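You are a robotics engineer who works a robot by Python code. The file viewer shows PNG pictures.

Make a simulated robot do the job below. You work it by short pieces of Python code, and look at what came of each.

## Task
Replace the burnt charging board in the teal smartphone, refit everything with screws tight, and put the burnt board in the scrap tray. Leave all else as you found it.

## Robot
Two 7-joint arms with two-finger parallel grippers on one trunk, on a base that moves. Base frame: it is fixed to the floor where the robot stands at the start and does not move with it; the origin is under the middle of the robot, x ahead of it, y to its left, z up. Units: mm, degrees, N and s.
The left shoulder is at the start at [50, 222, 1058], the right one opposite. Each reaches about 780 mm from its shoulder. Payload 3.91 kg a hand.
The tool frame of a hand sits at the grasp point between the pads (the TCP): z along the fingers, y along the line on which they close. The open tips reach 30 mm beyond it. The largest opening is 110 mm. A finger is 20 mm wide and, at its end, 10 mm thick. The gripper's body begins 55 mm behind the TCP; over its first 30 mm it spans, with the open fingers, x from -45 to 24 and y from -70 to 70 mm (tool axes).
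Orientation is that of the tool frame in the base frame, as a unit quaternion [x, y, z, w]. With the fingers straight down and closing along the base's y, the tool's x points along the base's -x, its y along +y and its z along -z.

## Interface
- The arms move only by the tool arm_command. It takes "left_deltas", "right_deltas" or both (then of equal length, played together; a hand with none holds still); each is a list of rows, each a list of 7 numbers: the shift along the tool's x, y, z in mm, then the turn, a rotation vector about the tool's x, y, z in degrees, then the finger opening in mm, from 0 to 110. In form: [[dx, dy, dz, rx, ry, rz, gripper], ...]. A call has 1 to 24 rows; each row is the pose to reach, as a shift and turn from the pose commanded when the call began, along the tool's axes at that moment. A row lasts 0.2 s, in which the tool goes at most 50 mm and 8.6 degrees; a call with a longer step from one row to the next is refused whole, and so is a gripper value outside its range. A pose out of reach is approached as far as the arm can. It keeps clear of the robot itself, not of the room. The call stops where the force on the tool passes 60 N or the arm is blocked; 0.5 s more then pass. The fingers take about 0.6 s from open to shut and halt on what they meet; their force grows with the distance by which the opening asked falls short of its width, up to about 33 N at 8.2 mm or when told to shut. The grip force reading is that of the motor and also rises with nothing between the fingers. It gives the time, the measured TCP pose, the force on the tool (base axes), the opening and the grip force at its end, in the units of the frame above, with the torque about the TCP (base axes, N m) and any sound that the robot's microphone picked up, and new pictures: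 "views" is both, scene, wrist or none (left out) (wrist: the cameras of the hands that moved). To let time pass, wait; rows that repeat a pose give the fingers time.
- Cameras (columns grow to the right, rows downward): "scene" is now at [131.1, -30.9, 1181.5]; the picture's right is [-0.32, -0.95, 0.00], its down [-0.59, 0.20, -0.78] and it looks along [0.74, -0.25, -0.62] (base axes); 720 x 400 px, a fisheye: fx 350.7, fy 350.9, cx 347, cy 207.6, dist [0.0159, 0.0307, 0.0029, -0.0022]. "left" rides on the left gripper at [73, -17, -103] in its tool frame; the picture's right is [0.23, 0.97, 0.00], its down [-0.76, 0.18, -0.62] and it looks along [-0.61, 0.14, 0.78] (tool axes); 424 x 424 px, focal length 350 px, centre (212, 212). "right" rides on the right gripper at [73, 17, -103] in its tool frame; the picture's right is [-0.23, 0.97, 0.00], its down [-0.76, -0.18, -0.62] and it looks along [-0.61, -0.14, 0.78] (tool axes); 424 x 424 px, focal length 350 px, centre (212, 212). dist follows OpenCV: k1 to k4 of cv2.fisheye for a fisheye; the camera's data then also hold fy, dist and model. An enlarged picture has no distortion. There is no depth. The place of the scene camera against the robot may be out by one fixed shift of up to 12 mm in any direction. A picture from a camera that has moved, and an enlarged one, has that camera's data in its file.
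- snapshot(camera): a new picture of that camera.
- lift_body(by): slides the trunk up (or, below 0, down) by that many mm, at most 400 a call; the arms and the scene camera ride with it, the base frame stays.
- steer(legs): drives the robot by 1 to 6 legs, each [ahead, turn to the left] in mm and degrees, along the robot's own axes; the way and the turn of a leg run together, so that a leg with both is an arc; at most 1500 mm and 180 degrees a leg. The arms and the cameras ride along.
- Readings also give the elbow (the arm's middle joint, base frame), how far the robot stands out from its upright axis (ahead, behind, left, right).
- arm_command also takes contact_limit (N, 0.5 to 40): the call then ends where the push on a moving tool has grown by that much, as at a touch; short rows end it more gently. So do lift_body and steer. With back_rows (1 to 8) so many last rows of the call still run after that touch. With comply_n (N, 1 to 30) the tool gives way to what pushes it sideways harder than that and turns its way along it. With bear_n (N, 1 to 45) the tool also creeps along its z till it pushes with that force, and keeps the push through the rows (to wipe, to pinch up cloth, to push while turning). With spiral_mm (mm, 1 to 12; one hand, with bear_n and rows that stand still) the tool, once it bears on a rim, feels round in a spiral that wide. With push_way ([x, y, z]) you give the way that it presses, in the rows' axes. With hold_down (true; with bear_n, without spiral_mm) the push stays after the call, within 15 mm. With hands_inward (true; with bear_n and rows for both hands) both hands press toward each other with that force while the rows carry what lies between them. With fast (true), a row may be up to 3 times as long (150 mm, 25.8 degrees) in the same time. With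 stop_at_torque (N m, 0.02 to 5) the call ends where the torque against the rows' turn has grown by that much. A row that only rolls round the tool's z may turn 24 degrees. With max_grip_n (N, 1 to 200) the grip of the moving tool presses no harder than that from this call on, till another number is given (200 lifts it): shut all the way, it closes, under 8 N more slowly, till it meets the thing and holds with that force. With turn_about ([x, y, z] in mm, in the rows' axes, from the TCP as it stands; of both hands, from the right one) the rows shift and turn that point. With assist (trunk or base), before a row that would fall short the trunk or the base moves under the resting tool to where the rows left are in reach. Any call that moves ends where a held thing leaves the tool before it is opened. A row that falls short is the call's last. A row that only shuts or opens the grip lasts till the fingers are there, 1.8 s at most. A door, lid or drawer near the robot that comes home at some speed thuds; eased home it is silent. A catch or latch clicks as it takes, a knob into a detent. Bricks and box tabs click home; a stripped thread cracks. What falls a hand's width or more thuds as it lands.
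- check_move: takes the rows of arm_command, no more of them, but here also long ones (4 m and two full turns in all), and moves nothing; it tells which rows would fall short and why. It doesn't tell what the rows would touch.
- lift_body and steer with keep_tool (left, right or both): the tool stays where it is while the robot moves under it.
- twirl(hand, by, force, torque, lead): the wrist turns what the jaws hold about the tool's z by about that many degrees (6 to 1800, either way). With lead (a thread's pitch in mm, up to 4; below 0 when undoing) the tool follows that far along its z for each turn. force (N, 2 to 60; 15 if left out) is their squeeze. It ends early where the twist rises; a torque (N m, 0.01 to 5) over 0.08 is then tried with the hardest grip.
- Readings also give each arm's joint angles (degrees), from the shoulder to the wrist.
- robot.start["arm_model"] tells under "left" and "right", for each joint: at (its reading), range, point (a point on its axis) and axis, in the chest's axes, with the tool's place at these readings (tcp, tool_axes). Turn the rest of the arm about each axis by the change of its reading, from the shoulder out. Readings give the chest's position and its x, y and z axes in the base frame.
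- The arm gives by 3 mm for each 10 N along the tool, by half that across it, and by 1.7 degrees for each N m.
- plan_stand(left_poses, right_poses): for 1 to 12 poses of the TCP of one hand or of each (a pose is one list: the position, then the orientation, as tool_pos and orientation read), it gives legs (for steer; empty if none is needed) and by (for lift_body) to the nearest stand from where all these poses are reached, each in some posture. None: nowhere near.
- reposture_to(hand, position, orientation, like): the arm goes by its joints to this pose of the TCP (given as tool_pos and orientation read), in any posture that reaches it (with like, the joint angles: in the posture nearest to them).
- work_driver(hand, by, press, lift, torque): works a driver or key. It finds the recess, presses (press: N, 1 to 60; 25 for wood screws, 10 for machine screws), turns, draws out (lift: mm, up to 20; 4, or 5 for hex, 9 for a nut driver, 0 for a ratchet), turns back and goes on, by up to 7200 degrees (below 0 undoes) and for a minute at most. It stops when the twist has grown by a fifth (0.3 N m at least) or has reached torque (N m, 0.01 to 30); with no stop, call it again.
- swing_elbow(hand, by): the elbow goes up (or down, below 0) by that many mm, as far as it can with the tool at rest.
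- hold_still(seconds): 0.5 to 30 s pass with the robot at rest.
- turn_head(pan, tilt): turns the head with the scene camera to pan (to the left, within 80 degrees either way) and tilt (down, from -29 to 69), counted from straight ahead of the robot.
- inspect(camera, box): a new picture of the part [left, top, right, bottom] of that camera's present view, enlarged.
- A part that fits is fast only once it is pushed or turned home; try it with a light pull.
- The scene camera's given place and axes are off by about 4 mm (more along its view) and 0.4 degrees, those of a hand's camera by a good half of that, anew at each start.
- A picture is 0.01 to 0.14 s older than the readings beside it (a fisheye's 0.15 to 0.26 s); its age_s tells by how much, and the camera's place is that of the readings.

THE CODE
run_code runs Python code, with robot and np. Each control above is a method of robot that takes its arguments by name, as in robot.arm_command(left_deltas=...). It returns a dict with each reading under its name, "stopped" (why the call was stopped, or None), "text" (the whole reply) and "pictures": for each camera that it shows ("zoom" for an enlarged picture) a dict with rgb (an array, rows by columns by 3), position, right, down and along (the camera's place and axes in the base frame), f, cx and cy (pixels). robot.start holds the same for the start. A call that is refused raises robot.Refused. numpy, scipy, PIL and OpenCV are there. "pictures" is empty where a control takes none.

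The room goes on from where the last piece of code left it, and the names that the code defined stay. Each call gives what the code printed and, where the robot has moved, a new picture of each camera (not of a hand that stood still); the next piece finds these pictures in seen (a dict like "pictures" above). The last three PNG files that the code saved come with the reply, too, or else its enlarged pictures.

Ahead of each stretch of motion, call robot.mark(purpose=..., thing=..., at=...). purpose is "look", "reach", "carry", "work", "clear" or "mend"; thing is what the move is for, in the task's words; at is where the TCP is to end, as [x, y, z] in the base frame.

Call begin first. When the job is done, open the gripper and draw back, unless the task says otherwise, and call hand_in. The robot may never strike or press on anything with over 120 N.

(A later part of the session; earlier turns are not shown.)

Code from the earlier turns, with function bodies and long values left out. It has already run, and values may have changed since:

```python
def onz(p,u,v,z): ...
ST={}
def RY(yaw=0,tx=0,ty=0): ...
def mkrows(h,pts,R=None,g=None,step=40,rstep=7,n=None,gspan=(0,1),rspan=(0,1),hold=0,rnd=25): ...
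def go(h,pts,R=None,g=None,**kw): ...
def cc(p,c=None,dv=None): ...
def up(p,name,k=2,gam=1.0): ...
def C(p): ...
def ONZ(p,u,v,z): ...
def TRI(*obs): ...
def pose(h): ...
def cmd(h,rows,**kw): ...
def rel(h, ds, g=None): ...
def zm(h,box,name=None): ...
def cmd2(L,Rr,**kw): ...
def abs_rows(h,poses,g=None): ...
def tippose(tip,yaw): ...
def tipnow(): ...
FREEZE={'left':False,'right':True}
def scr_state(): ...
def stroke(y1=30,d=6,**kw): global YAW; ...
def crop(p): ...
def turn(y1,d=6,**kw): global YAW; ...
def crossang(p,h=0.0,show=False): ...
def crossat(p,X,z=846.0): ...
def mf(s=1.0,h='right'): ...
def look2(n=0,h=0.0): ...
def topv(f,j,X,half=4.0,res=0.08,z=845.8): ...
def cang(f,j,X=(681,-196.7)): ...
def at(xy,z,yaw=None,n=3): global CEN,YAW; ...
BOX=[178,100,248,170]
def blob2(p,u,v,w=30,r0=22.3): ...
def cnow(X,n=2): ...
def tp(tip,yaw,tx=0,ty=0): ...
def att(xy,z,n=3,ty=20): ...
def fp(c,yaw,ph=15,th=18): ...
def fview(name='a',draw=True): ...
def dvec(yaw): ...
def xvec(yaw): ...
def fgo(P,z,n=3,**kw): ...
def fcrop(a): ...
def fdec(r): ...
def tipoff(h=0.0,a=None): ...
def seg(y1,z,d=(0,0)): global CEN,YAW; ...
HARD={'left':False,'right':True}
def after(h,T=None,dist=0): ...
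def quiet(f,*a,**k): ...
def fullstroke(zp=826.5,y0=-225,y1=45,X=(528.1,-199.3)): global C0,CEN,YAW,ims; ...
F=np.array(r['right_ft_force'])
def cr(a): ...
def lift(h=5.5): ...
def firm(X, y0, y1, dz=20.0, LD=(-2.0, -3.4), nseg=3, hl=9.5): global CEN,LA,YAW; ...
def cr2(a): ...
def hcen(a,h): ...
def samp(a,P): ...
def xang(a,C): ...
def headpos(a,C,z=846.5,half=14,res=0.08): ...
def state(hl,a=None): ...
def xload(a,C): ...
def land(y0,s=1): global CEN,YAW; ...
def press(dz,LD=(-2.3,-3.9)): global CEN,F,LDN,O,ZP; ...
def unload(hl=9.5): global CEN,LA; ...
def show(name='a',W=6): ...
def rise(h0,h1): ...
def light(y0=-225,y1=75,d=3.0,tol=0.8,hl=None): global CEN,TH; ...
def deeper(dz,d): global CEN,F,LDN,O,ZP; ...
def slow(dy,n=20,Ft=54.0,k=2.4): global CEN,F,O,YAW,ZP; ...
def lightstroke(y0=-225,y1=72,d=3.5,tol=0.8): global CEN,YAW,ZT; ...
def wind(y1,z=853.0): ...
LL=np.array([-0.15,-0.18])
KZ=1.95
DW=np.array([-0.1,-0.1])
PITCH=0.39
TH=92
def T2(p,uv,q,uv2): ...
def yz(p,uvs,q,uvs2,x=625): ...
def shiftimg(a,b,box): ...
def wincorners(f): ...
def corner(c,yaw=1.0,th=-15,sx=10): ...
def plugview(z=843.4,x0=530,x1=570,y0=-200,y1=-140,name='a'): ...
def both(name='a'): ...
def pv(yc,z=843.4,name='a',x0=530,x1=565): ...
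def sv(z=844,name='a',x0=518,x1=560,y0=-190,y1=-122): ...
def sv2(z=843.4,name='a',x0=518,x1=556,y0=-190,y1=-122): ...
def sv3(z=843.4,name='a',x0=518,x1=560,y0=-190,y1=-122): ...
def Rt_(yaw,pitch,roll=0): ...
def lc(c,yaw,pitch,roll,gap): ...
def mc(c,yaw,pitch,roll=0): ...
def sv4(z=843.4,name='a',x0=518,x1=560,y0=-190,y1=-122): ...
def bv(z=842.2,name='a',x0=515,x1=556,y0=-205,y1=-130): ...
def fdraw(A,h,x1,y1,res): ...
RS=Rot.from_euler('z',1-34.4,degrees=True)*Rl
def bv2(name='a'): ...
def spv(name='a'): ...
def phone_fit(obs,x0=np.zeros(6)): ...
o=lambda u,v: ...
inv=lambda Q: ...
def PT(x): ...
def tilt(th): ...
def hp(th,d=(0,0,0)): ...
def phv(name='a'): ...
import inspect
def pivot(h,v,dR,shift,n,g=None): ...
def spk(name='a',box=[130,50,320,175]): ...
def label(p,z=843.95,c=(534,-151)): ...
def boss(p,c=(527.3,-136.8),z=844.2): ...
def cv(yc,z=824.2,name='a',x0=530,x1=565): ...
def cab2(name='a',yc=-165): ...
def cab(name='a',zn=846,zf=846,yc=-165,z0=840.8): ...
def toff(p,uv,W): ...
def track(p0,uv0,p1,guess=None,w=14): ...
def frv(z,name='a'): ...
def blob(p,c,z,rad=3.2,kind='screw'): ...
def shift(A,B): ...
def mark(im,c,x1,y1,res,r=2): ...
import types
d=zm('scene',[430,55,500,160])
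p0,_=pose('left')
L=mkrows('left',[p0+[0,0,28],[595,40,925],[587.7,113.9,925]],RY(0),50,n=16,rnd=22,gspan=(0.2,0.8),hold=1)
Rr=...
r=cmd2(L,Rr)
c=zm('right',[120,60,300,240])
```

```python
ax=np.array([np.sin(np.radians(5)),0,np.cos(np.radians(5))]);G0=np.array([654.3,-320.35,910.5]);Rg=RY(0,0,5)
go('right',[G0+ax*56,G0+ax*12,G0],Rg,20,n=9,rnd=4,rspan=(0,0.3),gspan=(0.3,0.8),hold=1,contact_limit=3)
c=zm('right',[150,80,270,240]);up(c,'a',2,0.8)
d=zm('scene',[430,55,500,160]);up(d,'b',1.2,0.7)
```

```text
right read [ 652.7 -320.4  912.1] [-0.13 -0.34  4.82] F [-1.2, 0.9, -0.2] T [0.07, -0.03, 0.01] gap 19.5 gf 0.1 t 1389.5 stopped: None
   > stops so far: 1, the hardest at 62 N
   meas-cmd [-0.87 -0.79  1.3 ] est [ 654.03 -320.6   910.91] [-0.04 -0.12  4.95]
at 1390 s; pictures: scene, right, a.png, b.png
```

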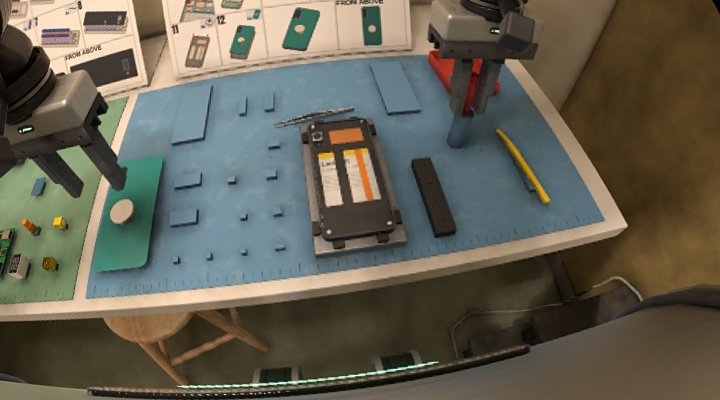

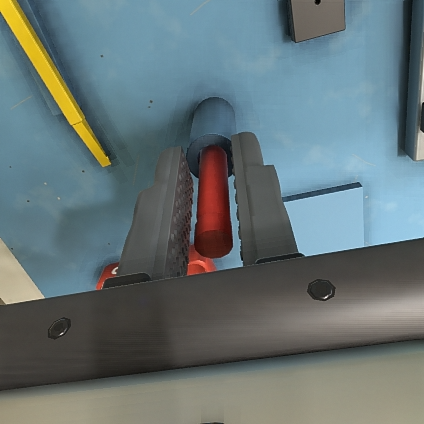

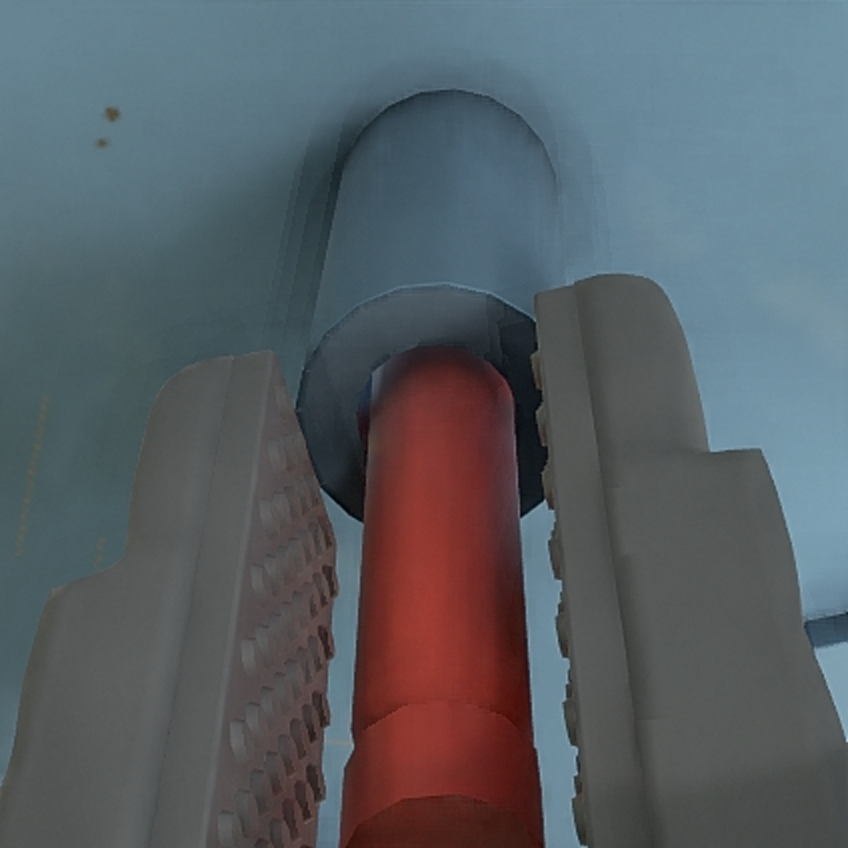

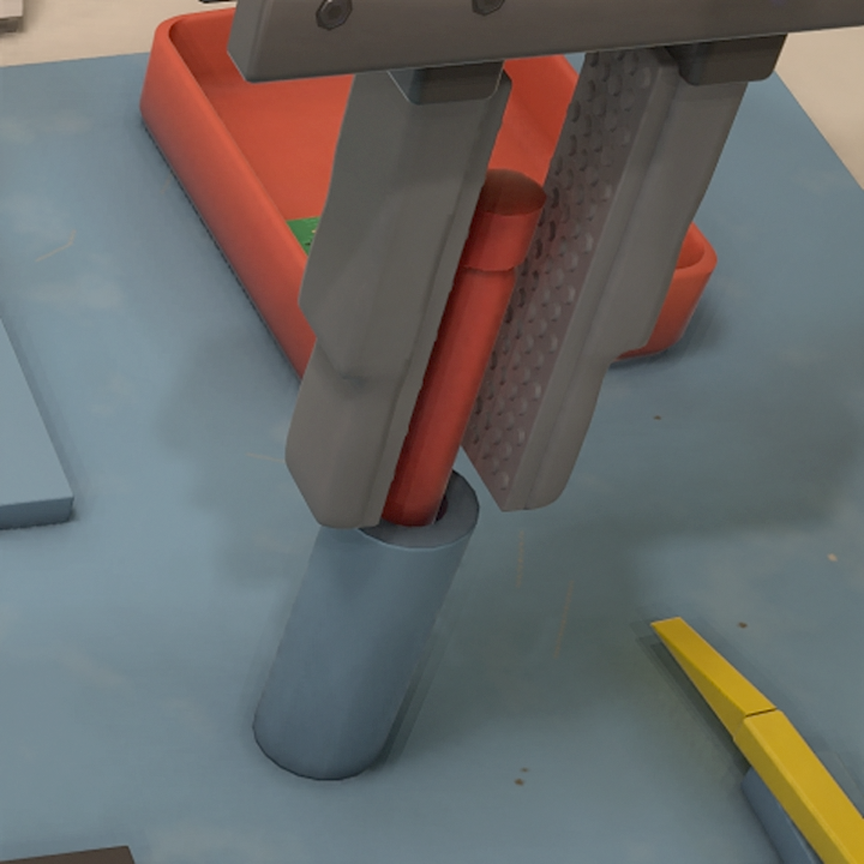

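```python
FREEZE['right']=True;HARD['right']=True
cmd('right',rel('right',[[0.3,0.5,-0.3]]*7,[17,14,11,7,4,4,4]),max_grip_n=5)
robot.mark(purpose='carry',thing='screwdriver',at=[665,-258,912])
p0,R0=pose('right')
cmd('right',rel('right',[ax*s for s in (2,6,12,20,29)]),contact_limit=4)
assert not ST['stopped']
p0,R0=pose('right')
go('right',[[653.5,-320,968],[655,-316,978],[665,-262,975],[665,-258,935],[665,-258,918]],RY(0),n=14,rnd=14,rspan=(0,0.25),hold=1)
c=zm('right',[150,40,270,240]);up(c,'a',2,0.8)
d=zm('scene',[390,40,470,170]);up(d,'b',1.2,0.7)
```

```text
right read [ 653.9 -318.6  910.8] [-0.24 -0.33  4.82] F [0.1, -0.2, 0.5] T [0.0, 0.01, -0.03] gap 12.7 gf 4.2 t 1391.3 stopped: None
   > left_mean force: [-0.28, 0.07, 0.07]
   > right_mean force: [0.05, -0.19, -0.15]
   > stops so far: 1, the hardest at 62 N
right read [ 655.8 -319.8  940.3] [-0.24 -0.33  4.82] F [0.5, 0.4, 0.1] T [0.02, -0.01, -0.03] gap 12.7 gf 3.5 t 1393.1 stopped: None
   > stops so far: 1, the hardest at 62 N
right read [ 665.3 -259.1  917.7] [-0.12 -0.34  0.23] F [-0.1, -0.2, -0.2] T [0.01, 0.03, -0.01] gap 12.7 gf 4.1 t 1396.2 stopped: None
   > stops so far: 1, the hardest at 62 N
at 1396 s; pictures: scene, right, a.png, b.png
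```

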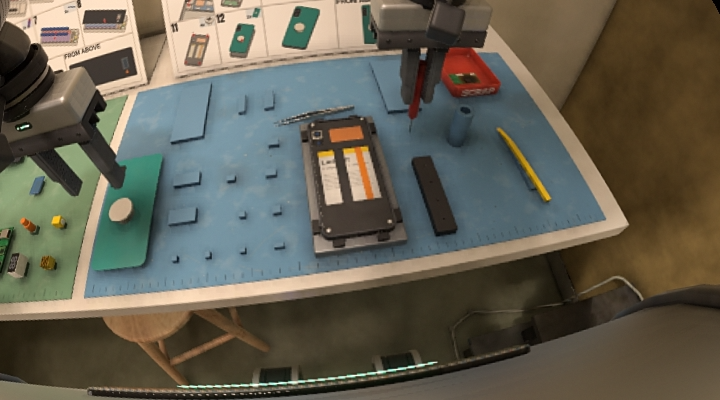

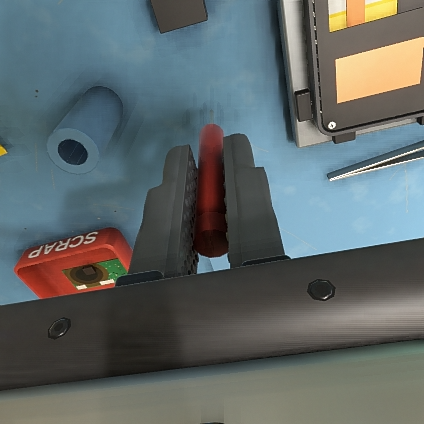

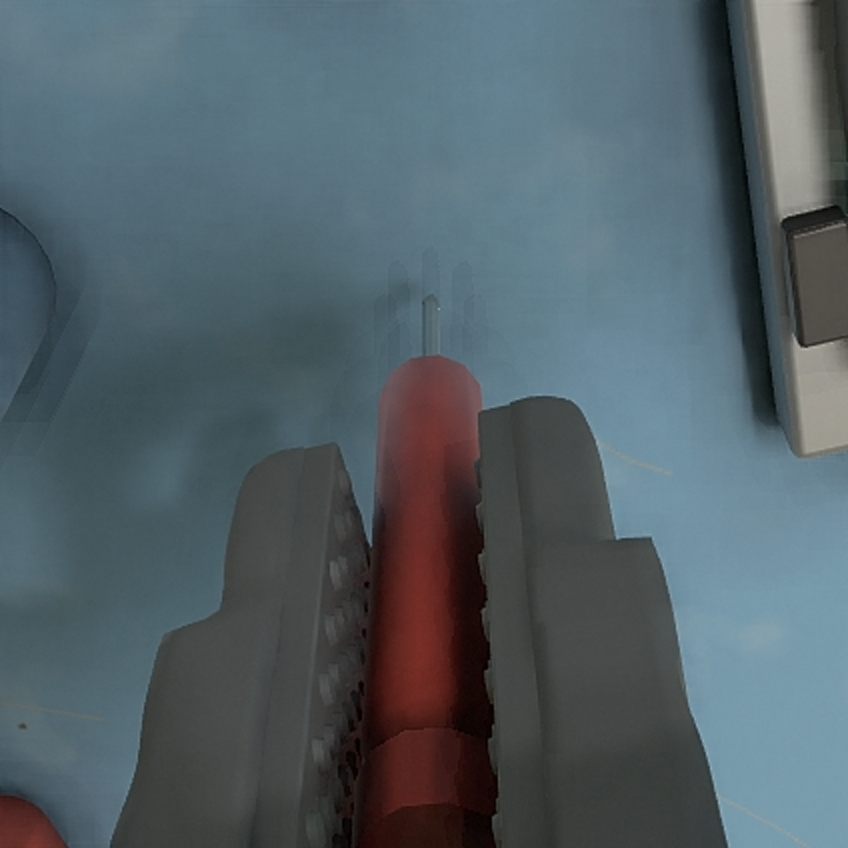

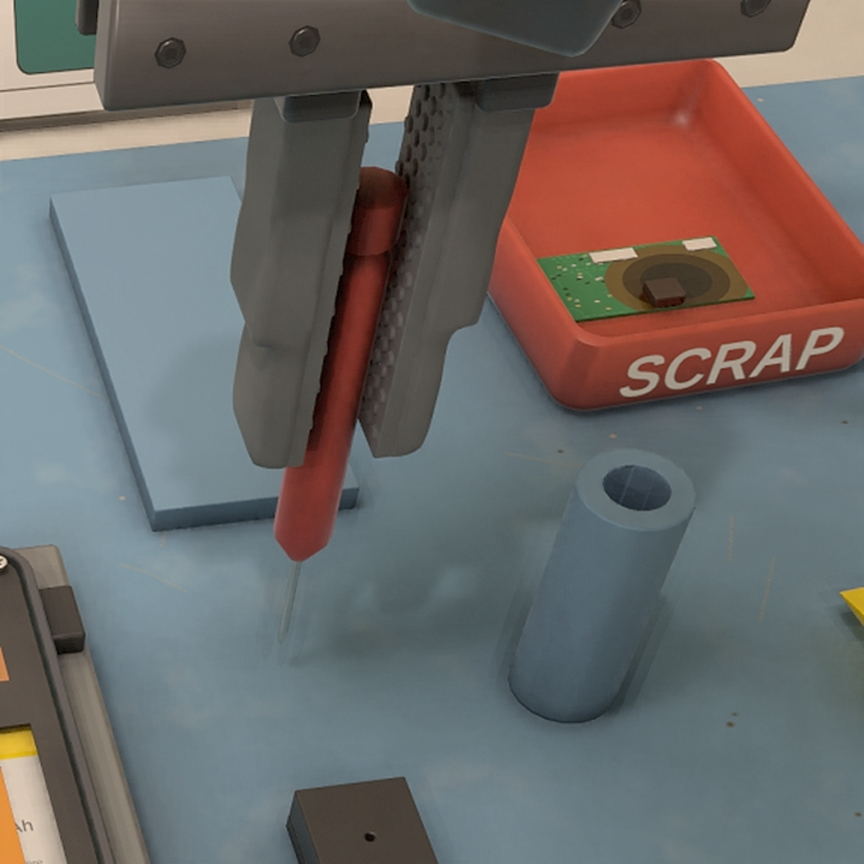

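```python
robot.mark(purpose='work',thing='screwdriver',at=[665,-258,878])
zs=[-4,-7,-10,-14,-18,-22,-26,-30,-34,-37,-39,-41,-42.5,-44,-45.5,-47]
cmd('right',rel('right',[[0,0,z] for z in zs]),contact_limit=16)
c=zm('right',BOX);up(c,'a',2,0.8)
d=zm('scene',[385,60,455,160]);up(d,'b',1.2,0.7)
```

```text
right read [ 663.3 -259.2  879.4] [-0.12 -0.34  0.34] F [0.9, 0.0, 0.5] T [-0.02, -0.01, 0.0] gap 12.6 gf 2.8 t 1400.1 stopped: stopped in row 16 (right hand): the force on the tool changed by as much as was asked; the commanded pose now lies on the row's line, as far along as the tool got
   > stops so far: 1, the hardest at 62 N
   > stopped in row 16 (right hand): the force on the tool changed by as much as was asked; the commanded pose now lies on the row's line, as far along as the tool got
   est [ 663.54 -258.87  878.7 ]
at 1400 s; pictures: scene, right, a.png, b.png
```

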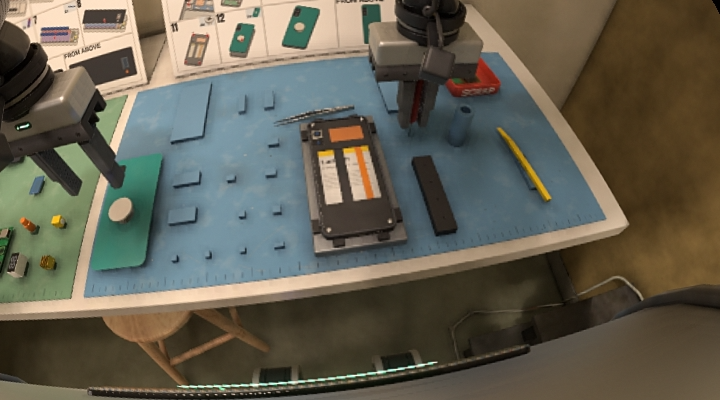

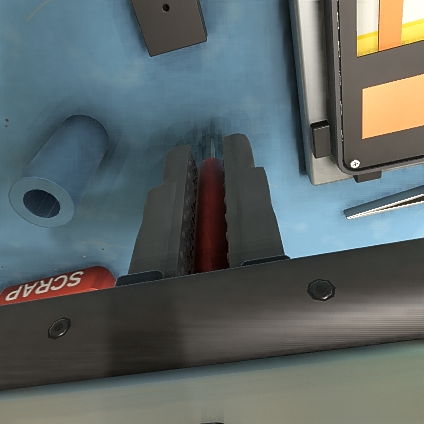

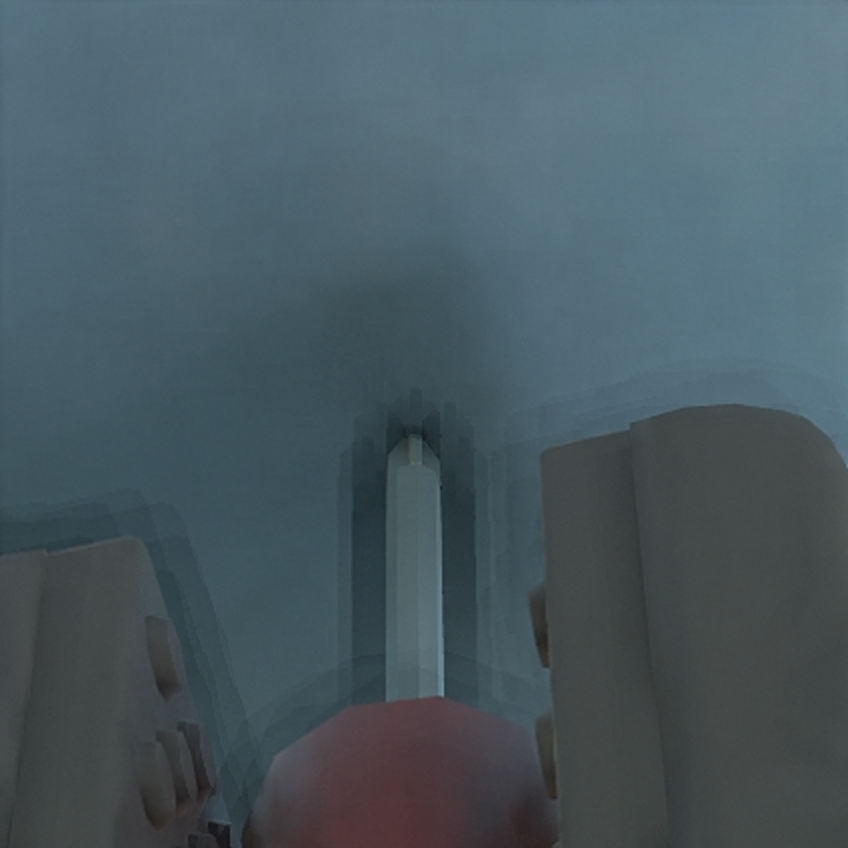

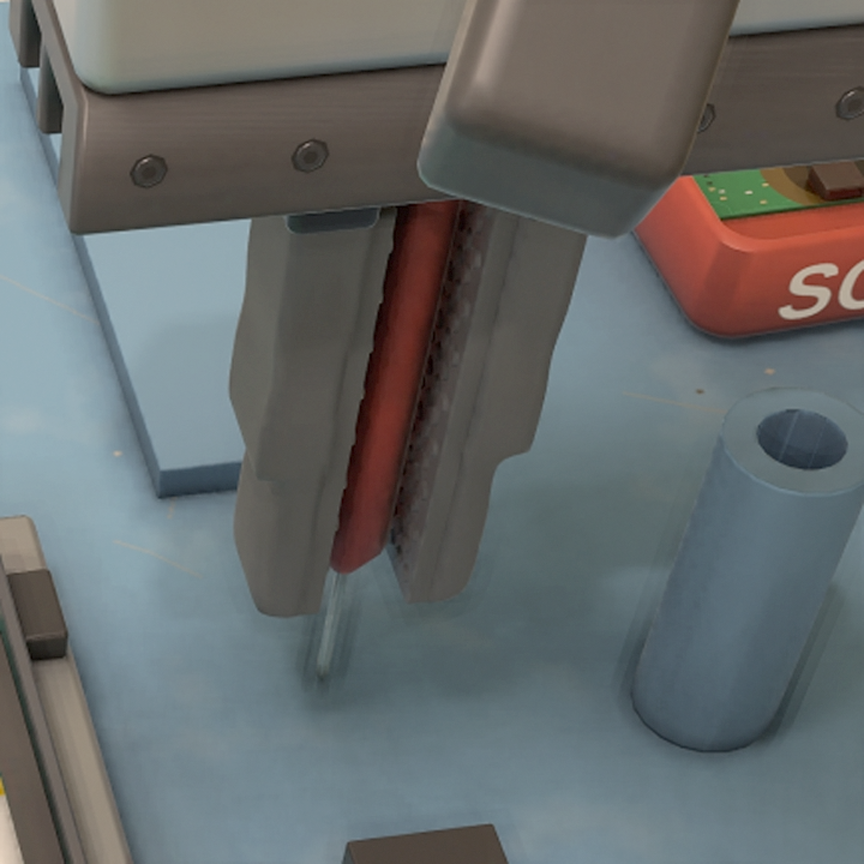

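```python
cmd('right',rel('right',[[0,0,0]]*3,[6,0,0]),max_grip_n=200)
robot.mark(purpose='reach',thing='far right screw',at=[680,-197,906])
p1,R1=tippose([681.2,-196.0,853.5],38);p0,_=pose('right')
r=go('right',[p0+[0,0,36],p1+[0,0,5],p1],R1,n=12,rnd=12,rspan=(0.15,0.9),hold=1);YAW=38;CEN=np.array([681.2,-196.0])
print([l for l in r['text'].split('\n') if 'right' in l and 'joint' in l])
a=zm('right',BOX);up(a,'a',2,0.8)
d=zm('scene',[350,95,395,140]);up(d,'b',1.2,0.7)
```

```text
right read [ 663.2 -259.2  879.4] [-0.23 -0.34  0.23] F [0.5, -1.4, 2.7] T [-0.07, 0.01, 0.01] gap 11.9 gf 33.1 t 1401.0 stopped: None
   > left_mean force: [-0.04, -0.11, 0.11]
   > right_mean force: [0.25, -0.26, 2.48]
   > stops so far: 1, the hardest at 62 N
right read [ 680.  -195.8  911.5] [38.28  0.04 -0.11] F [-0.4, -0.6, -0.9] T [0.0, 0.0, -0.02] gap 11.9 gf 32.9 t 1403.7 stopped: None
   > stops so far: 1, the hardest at 62 N
['right_joint angles: [111.3, 24.6, -108.6, 98.9, -72.1, 78.2, -149.8]', "right joints allow a turn about the tool's z of: [340.0, -20.0]"]
at 1404 s; pictures: scene, right, a.png, b.png
```

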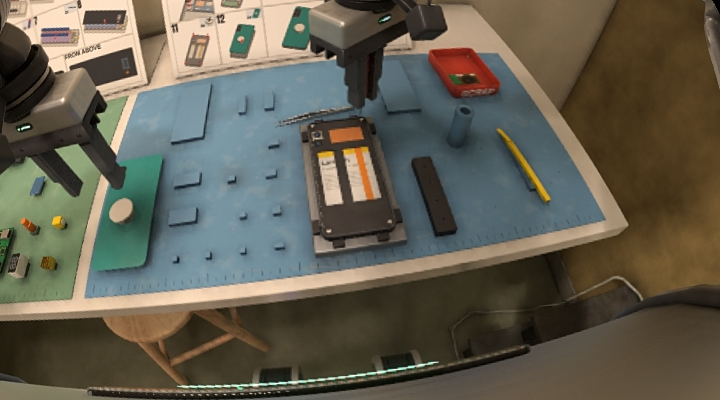

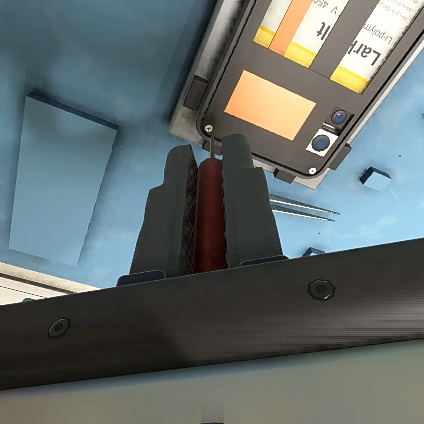

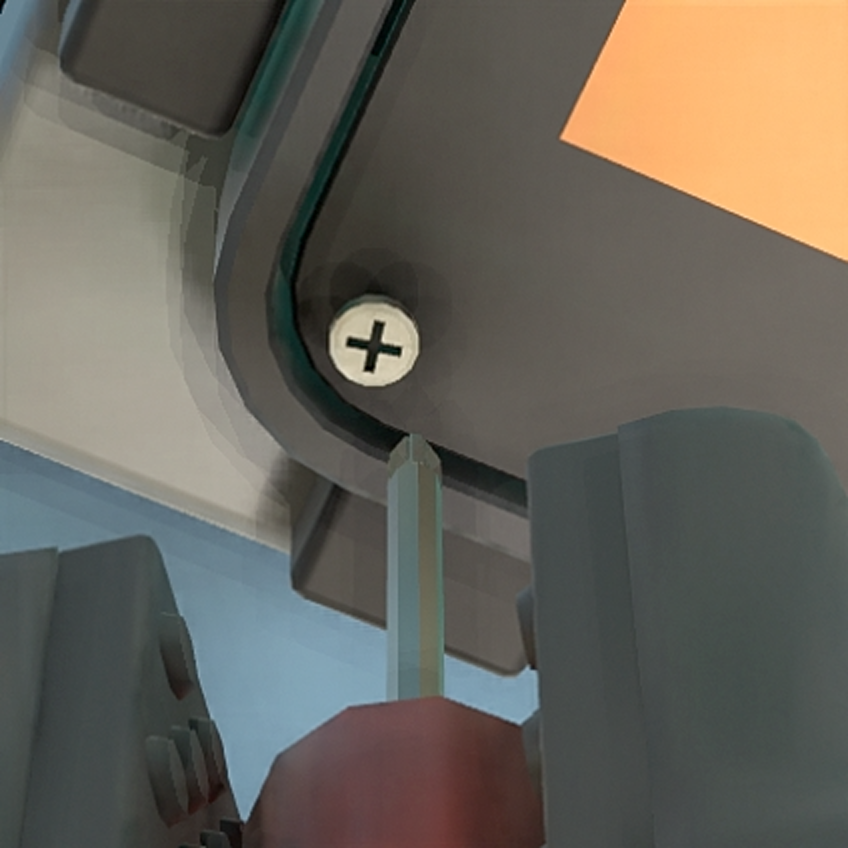

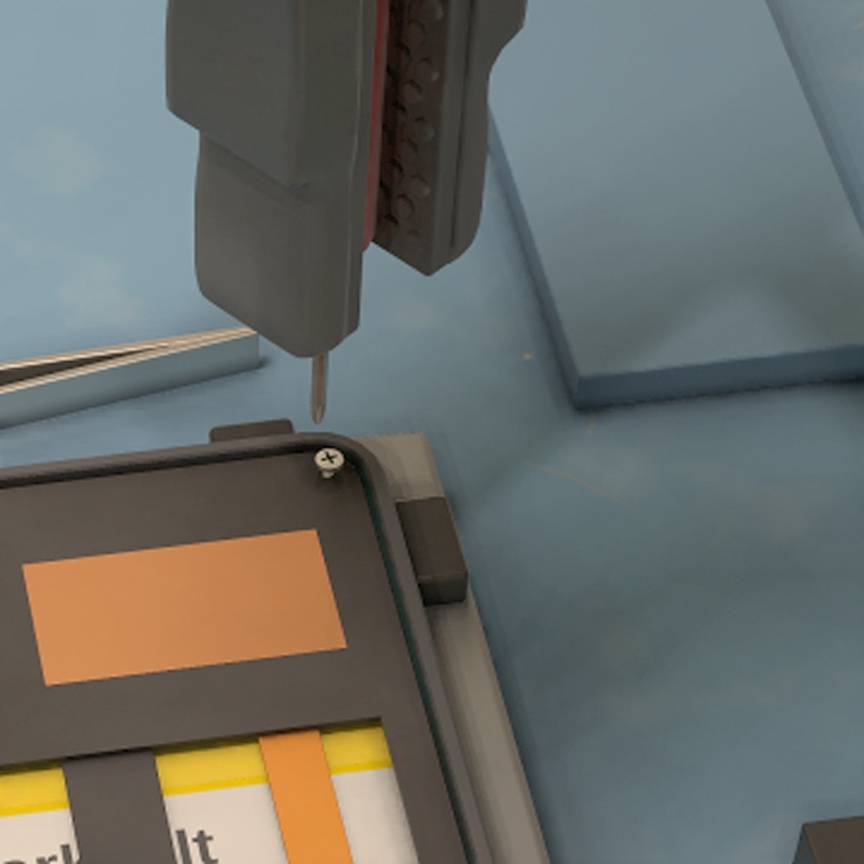

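```python
tip_,e1=TRI((d,319/1.2,423/1.2),(a,414.5/2-.25,433/2-.25));hd_,e2=TRI((d,330/1.2,459/1.2),(a,374.5/2-.25,345/2-.25))
print(tip_,e1,hd_,e2,'diff',tip_-hd_)
p,R=pose('right');print('tip in tool',R.inv().apply(tip_-p),tipnow())
TPX=(207.0,216.3)
q=cc(a);T_=onz(q,*TPX,tipnow()[2]);print(T_,R.inv().apply(T_-p))
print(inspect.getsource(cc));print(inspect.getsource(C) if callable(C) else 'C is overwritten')
for h in (5,6,7,8): print(h,tipoff(h,a)[0])
```

```text
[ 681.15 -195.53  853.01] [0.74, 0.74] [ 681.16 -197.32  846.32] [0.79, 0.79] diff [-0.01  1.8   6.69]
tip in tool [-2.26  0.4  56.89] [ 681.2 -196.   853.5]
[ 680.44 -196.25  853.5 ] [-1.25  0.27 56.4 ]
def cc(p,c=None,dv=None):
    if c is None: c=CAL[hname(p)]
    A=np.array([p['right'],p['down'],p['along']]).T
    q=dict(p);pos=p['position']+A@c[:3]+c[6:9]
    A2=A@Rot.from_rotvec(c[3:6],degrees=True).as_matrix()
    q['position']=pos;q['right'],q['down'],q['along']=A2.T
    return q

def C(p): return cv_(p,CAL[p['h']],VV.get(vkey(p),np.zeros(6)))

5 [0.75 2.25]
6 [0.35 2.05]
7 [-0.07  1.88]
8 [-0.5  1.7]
at 1404 s; pictures: none, as the robot has not moved
```

```python
robot.mark(purpose='work',thing='far right screw',at=[680,-199,902])
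H0=headpos(a,hcen(a,6.7)[0]);print('cross',xang(a,hcen(a,6.7)[0])[0])
CEN=np.array([681.2,-197.8]);ZT=846.9
r=cmd('right',abs_rows('right',[tippose([*CEN,z],YAW) for z in (851.5,849,847.6,847.6,847.6)]))
o,a=tipoff(0.7);print(o);ims=[cr(a)];show()
```

```text
cross 13.1
right read [ 679.3 -197.7  904.6] [38.17  0.04 -0.11] F [1.3, 0.2, 1.6] T [-0.01, 0.01, 0.02] gap 11.9 gf 33.0 t 1404.8 stopped: None
   > left_mean force: [-0.08, 0.28, -0.32]
   > right_mean force: [0.18, -0.59, 0.57]
   > stops so far: 1, the hardest at 62 N
[ 0.05 -0.42]
at 1405 s; pictures: scene, right, a.png
```

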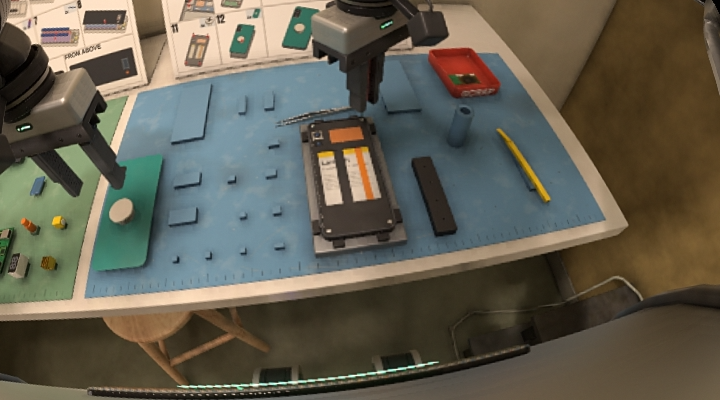

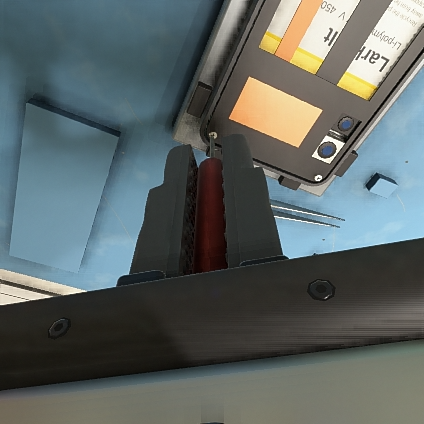

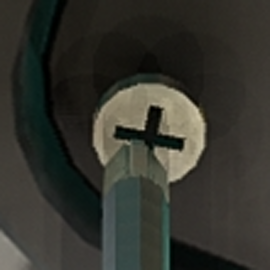

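```python
ZT=847.7;CEN=CEN-np.array([0.2,-0.35]);dd=3.5;Lv=LL*dd
seq=[tippose([*(CEN+Lv*0.5),ZT-dd*0.5],YAW),tippose([*(CEN+Lv),ZT-dd],YAW),tippose([*(CEN+Lv),ZT-dd],YAW)]
r=cmd('right',abs_rows('right',seq));a=zm('right',BOX);Cc,o=hcen(a,0);print(o,xload(a,Cc));ims.append(cr(a))
seq=[tippose([*(CEN+Lv),ZT-dd],y) for y in (33,18,0,-18,-34,-37)]
r=cmd('right',abs_rows('right',seq));YAW=-37;a=zm('right',BOX);Cc,o=hcen(a,0);print(o,xload(a,Cc));ims.append(cr(a));show()
d=zm('scene',[355,105,385,135]);up(d,'b',0.9,0.7)
```

```text
right read [ 679.6 -198.   903.5] [38.17 -0.07 -0.51] F [1.2, -1.7, 7.0] T [-0.06, -0.1, -0.02] gap 11.9 gf 33.2 t 1405.5 stopped: None
   > stops so far: 1, the hardest at 62 N
[ 0.35 -0.25] (np.float64(12.0), 29)
right read [ 678.1 -195.3  904.4] [-36.72  -0.07  -0.22] F [-1.1, -0.9, 6.7] T [-0.08, 0.0, -0.01] gap 11.9 gf 33.0 t 1407.0 stopped: None
   > stops so far: 1, the hardest at 62 N
[-0.15 -0.3 ] (np.float64(27.0), 35)
at 1407 s; pictures: scene, right, a.png, b.png
```

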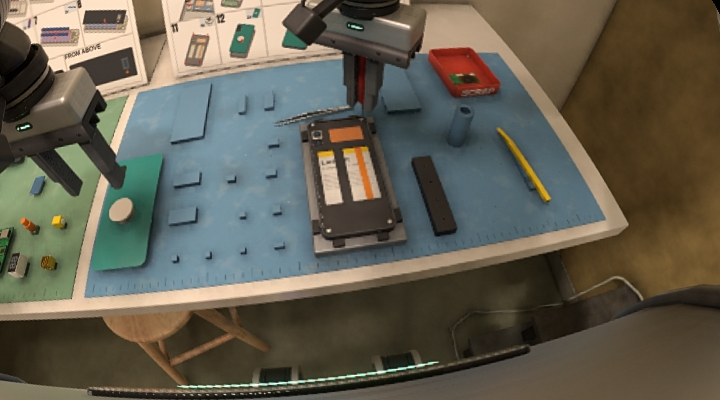

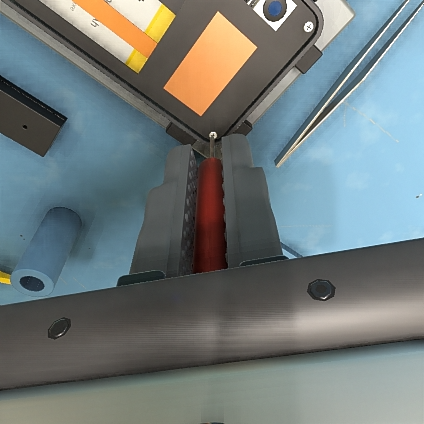

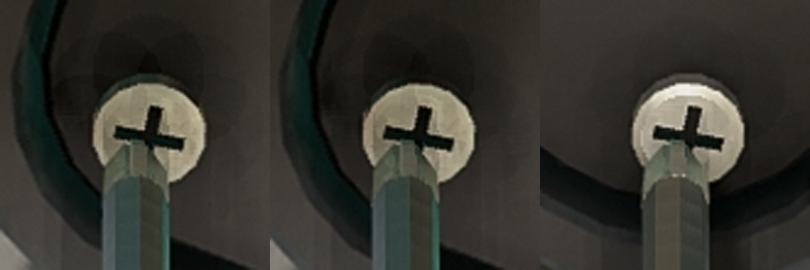

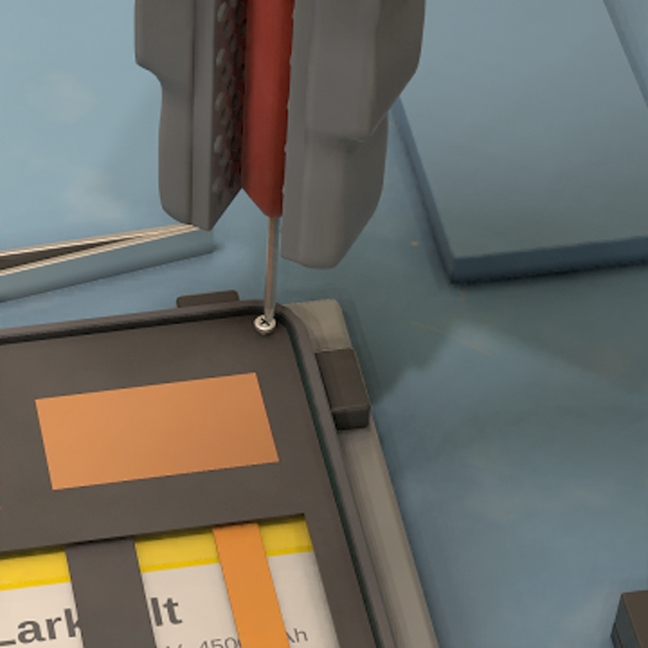

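```python
def cw(y1,dd=3.5):
    # turn on, clockwise, under the light press
    global YAW,CEN,ZT,TH,F
    Lv=LL*dd;y0=YAW;n=int(np.ceil((abs(y1-y0)-5)/21));C1=CEN+DW*(abs(y1-y0)/320)
    seq=[] if tipnow()[2]<ZT-dd+0.5 else [tippose([*(CEN+Lv*0.5),ZT-dd*0.5],y0)]
    seq+=[tippose([*(CEN+Lv),ZT-dd],y0-5)]
    seq+=[tippose([*(CEN+(C1-CEN)*k+Lv),ZT-dd-PITCH*k*abs(y1-y0)/360],y0-5+(y1-y0+5)*k) for k in np.arange(1,n+1)/n]
    r=quiet(cmd,'right',abs_rows('right',seq));YAW=y1;CEN=C1;ZT-=PITCH*abs(y1-y0)/360;TH+=y0-y1
    F=np.array(r['right_ft_force']);a=zm('right',BOX);Cc,o=hcen(a,0);x=xload(a,Cc)[0]
    print('cw end off',np.round(o,1),'F',F,'Tz',r['right_torque'][2],'touch %.1f ZT %.1f'%(ZT-dd+F[2]/KZ,ZT),'cross',x,'expect',(X0-(y0-y1)+45)%90-45,'TH',TH,r.get('heard') or '',r['stopped'] or '','t',ST['clock'])
    CEN=CEN-o*0.5+F[:2]/6;ims.append(cr(a));return r
def back(y0,tol=0.7):
    global YAW,CEN,X0,RS
    z=tipnow()[2];seq=[tippose([*CEN,zz],YAW) for zz in (ZT,ZT+4) if zz>z]
    seq+=wind(y0,ZT+4.5);CEN=CEN-DW*(abs(y0-YAW)/320)
    seq+=[tippose([*CEN,zz],y0) for zz in (ZT+2,ZT+0.5,ZT+0.5)]
    r=quiet(cmd,'right',abs_rows('right',seq));YAW=y0
    a=zm('right',BOX);Cc,o=hcen(a,0.5);X0=xload(a,Cc)[0];RS=rise(H0,headpos(a,Cc));log=['land %s Fz %.1f cross %s rise %s'%(np.round(o,1),r['right_ft_force'][2],X0,[float(v) for v in RS]),r.get('heard') or ''];ims.append(cr(a))
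    for i in range(2):
        if np.hypot(*o)<tol: break
        r=quiet(at,CEN-o*0.85,ZT+0.4);o,a=tipoff(0.4);log.append('%s'%np.round(o,1))
    CEN=CEN-o*0.7;print(*log)
ims=[];TH=75;X0=27
cw(-282);back(38);show()
```

```text
cw end off [0.2 0. ] F [1.4 1.4 7.2] Tz 0.02 touch 847.6 ZT 847.4 cross -39.0 expect -38 TH 320   t 1410.0
land [0.5 0.5] Fz -0.2 cross -33.0 rise [-0.23, 0.04, 0.95]  [0.6 0.3]
at 1415 s; pictures: scene, right, a.png
```

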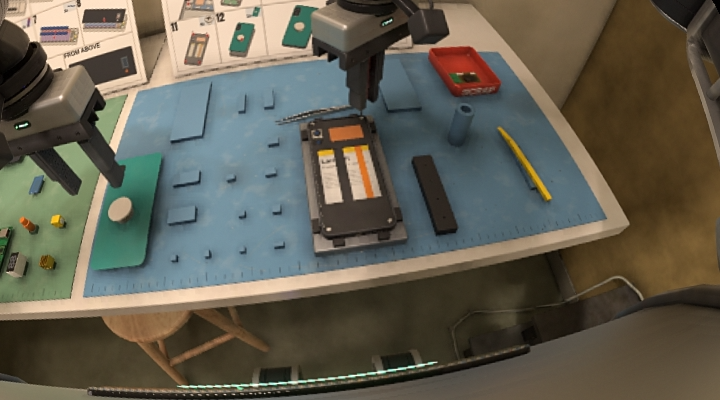

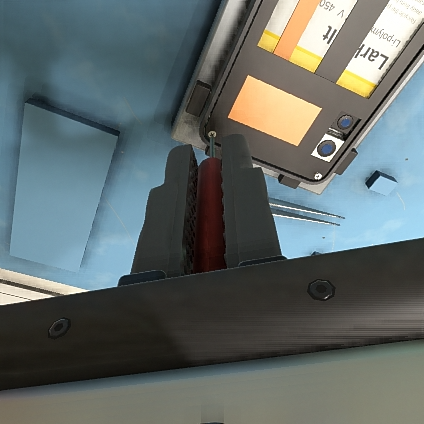

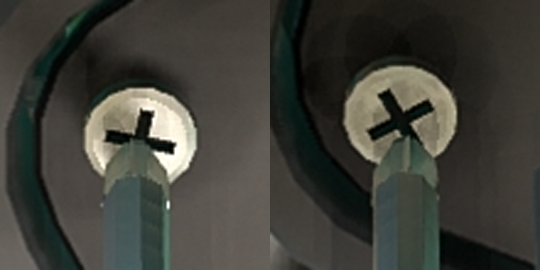

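```python
ims=[]
for i in range(2):
    r=cw(-282)
    if r['stopped'] or r.get('heard'): break
    back(38)
show()
```

```text
cw end off [-0.1  0.3] F [2.1 0.9 5.3] Tz 0.02 touch 846.3 ZT 847.1 cross 4.0 expect 7.0 TH 640   t 1419.0
land [ 0.6 -0.2] Fz 0.6 cross 4.0 rise [-0.39, 0.05, 0.94] 
cw end off [0.7 0.5] F [1.9 0.4 8.4] Tz 0.01 touch 847.5 ZT 846.7 cross 42.0 expect 44.0 TH 960   t 1427.2
land [0.1 0. ] Fz 2.8 cross -45.0 rise [-1.03, 0.17, 0.93]
at 1431 s; pictures: scene, a.png
```

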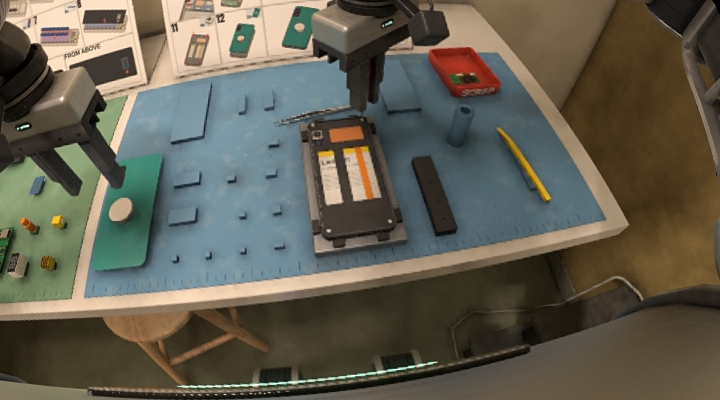

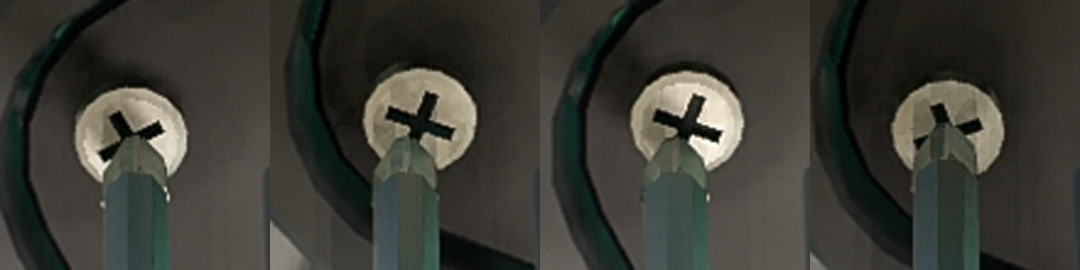

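```python
ims=[]
for i in range(2):
    x0=X0;r=cw(-282)
    if r['stopped'] or r.get('heard'): break
    back(38)
    if abs((X0-(x0-320)+45)%90-45)>10: print('slipped');break
show()
```

```text
cw end off [0.2 0.6] F [ 0.  -0.3 10.2] Tz 0.02 touch 848.1 ZT 846.4 cross -7.0 expect -5.0 TH 1280   t 1435.3
land [-0.   0.1] Fz 3.6 cross -4.0 rise [-1.33, 0.13, 0.92] 
cw end off [0.1 0.8] F [ 0.4  0.3 10. ] Tz 0.07 touch 847.7 ZT 846.0 cross 30.0 expect 36.0 TH 1600   t 1443.4
land [ 0.1 -0.4] Fz 1.9 cross 24.0 rise [-1.35, 0.15, 0.92] 
slipped
at 1448 s; pictures: scene, a.png
```

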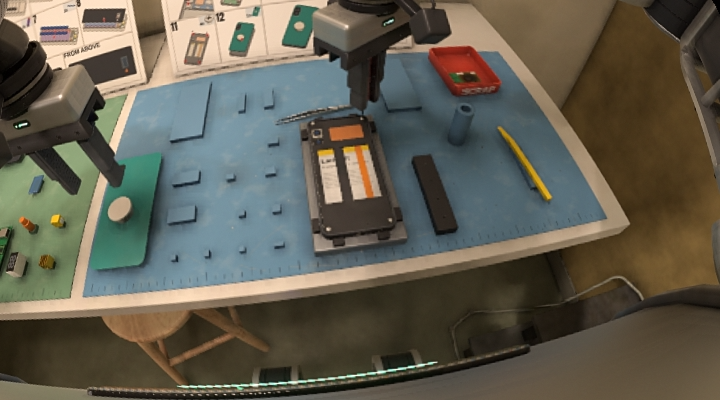

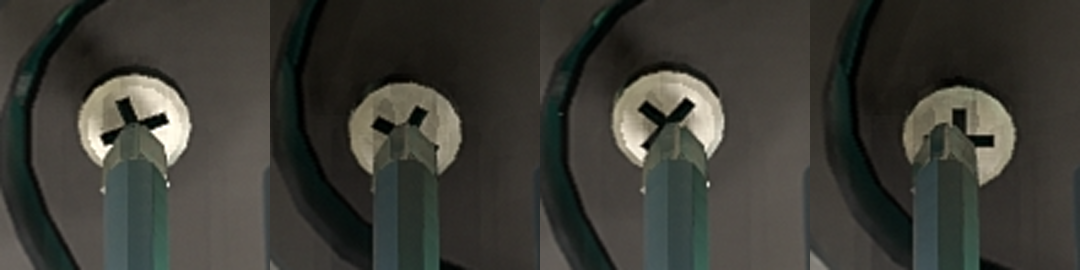

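```python
ZT=847.0;ims=[]
r=press(14,(-3.1,-3.8));ims.append(cr(zm('right',BOX)))
r=deeper(11,(-1.7,-2.1));show()
```

```text
press [ 0.1 -0.4 28.3] [ 0.2 -0.3] (np.float64(24.0), 28) 
deeper [ 0.5 -2.1 46.8] [-0.8 -1.1] [-3.84 -4.87] 25.0
at 1450 s; pictures: scene, a.png
```

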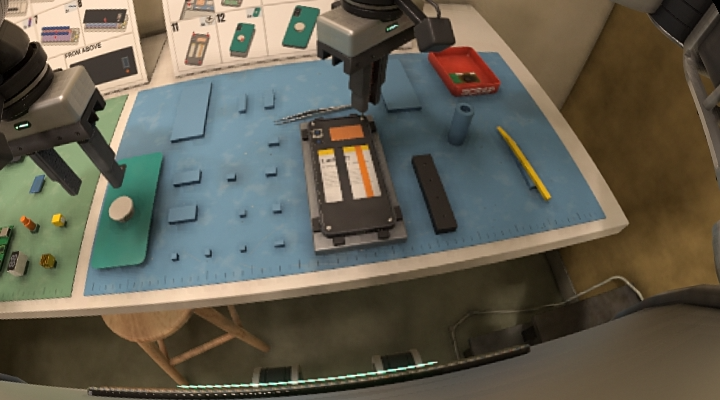

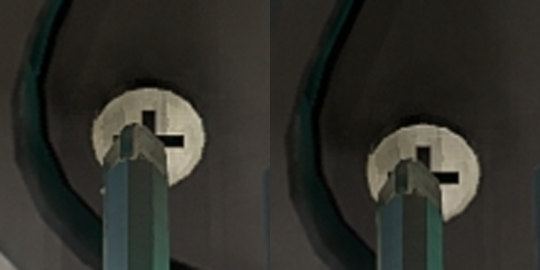

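```python
a=zm('right',BOX);up(a,'a',2,0.8)
c=zm('right',[150,110,270,290]);up(c,'b',2,0.7)
d=zm('scene',[335,55,400,135]);up(d,'c',1.3,0.7)
print(ST['right_finger_gap'],ST['right_gripper_force'],ST['right_torque'],ST['right_tool_pos'])
```

```text
11.2 32.9 [0.05, -0.18, -0.01] [676.3, -199.6, 903.4]
at 1450 s; pictures: a.png, b.png, c.png
```

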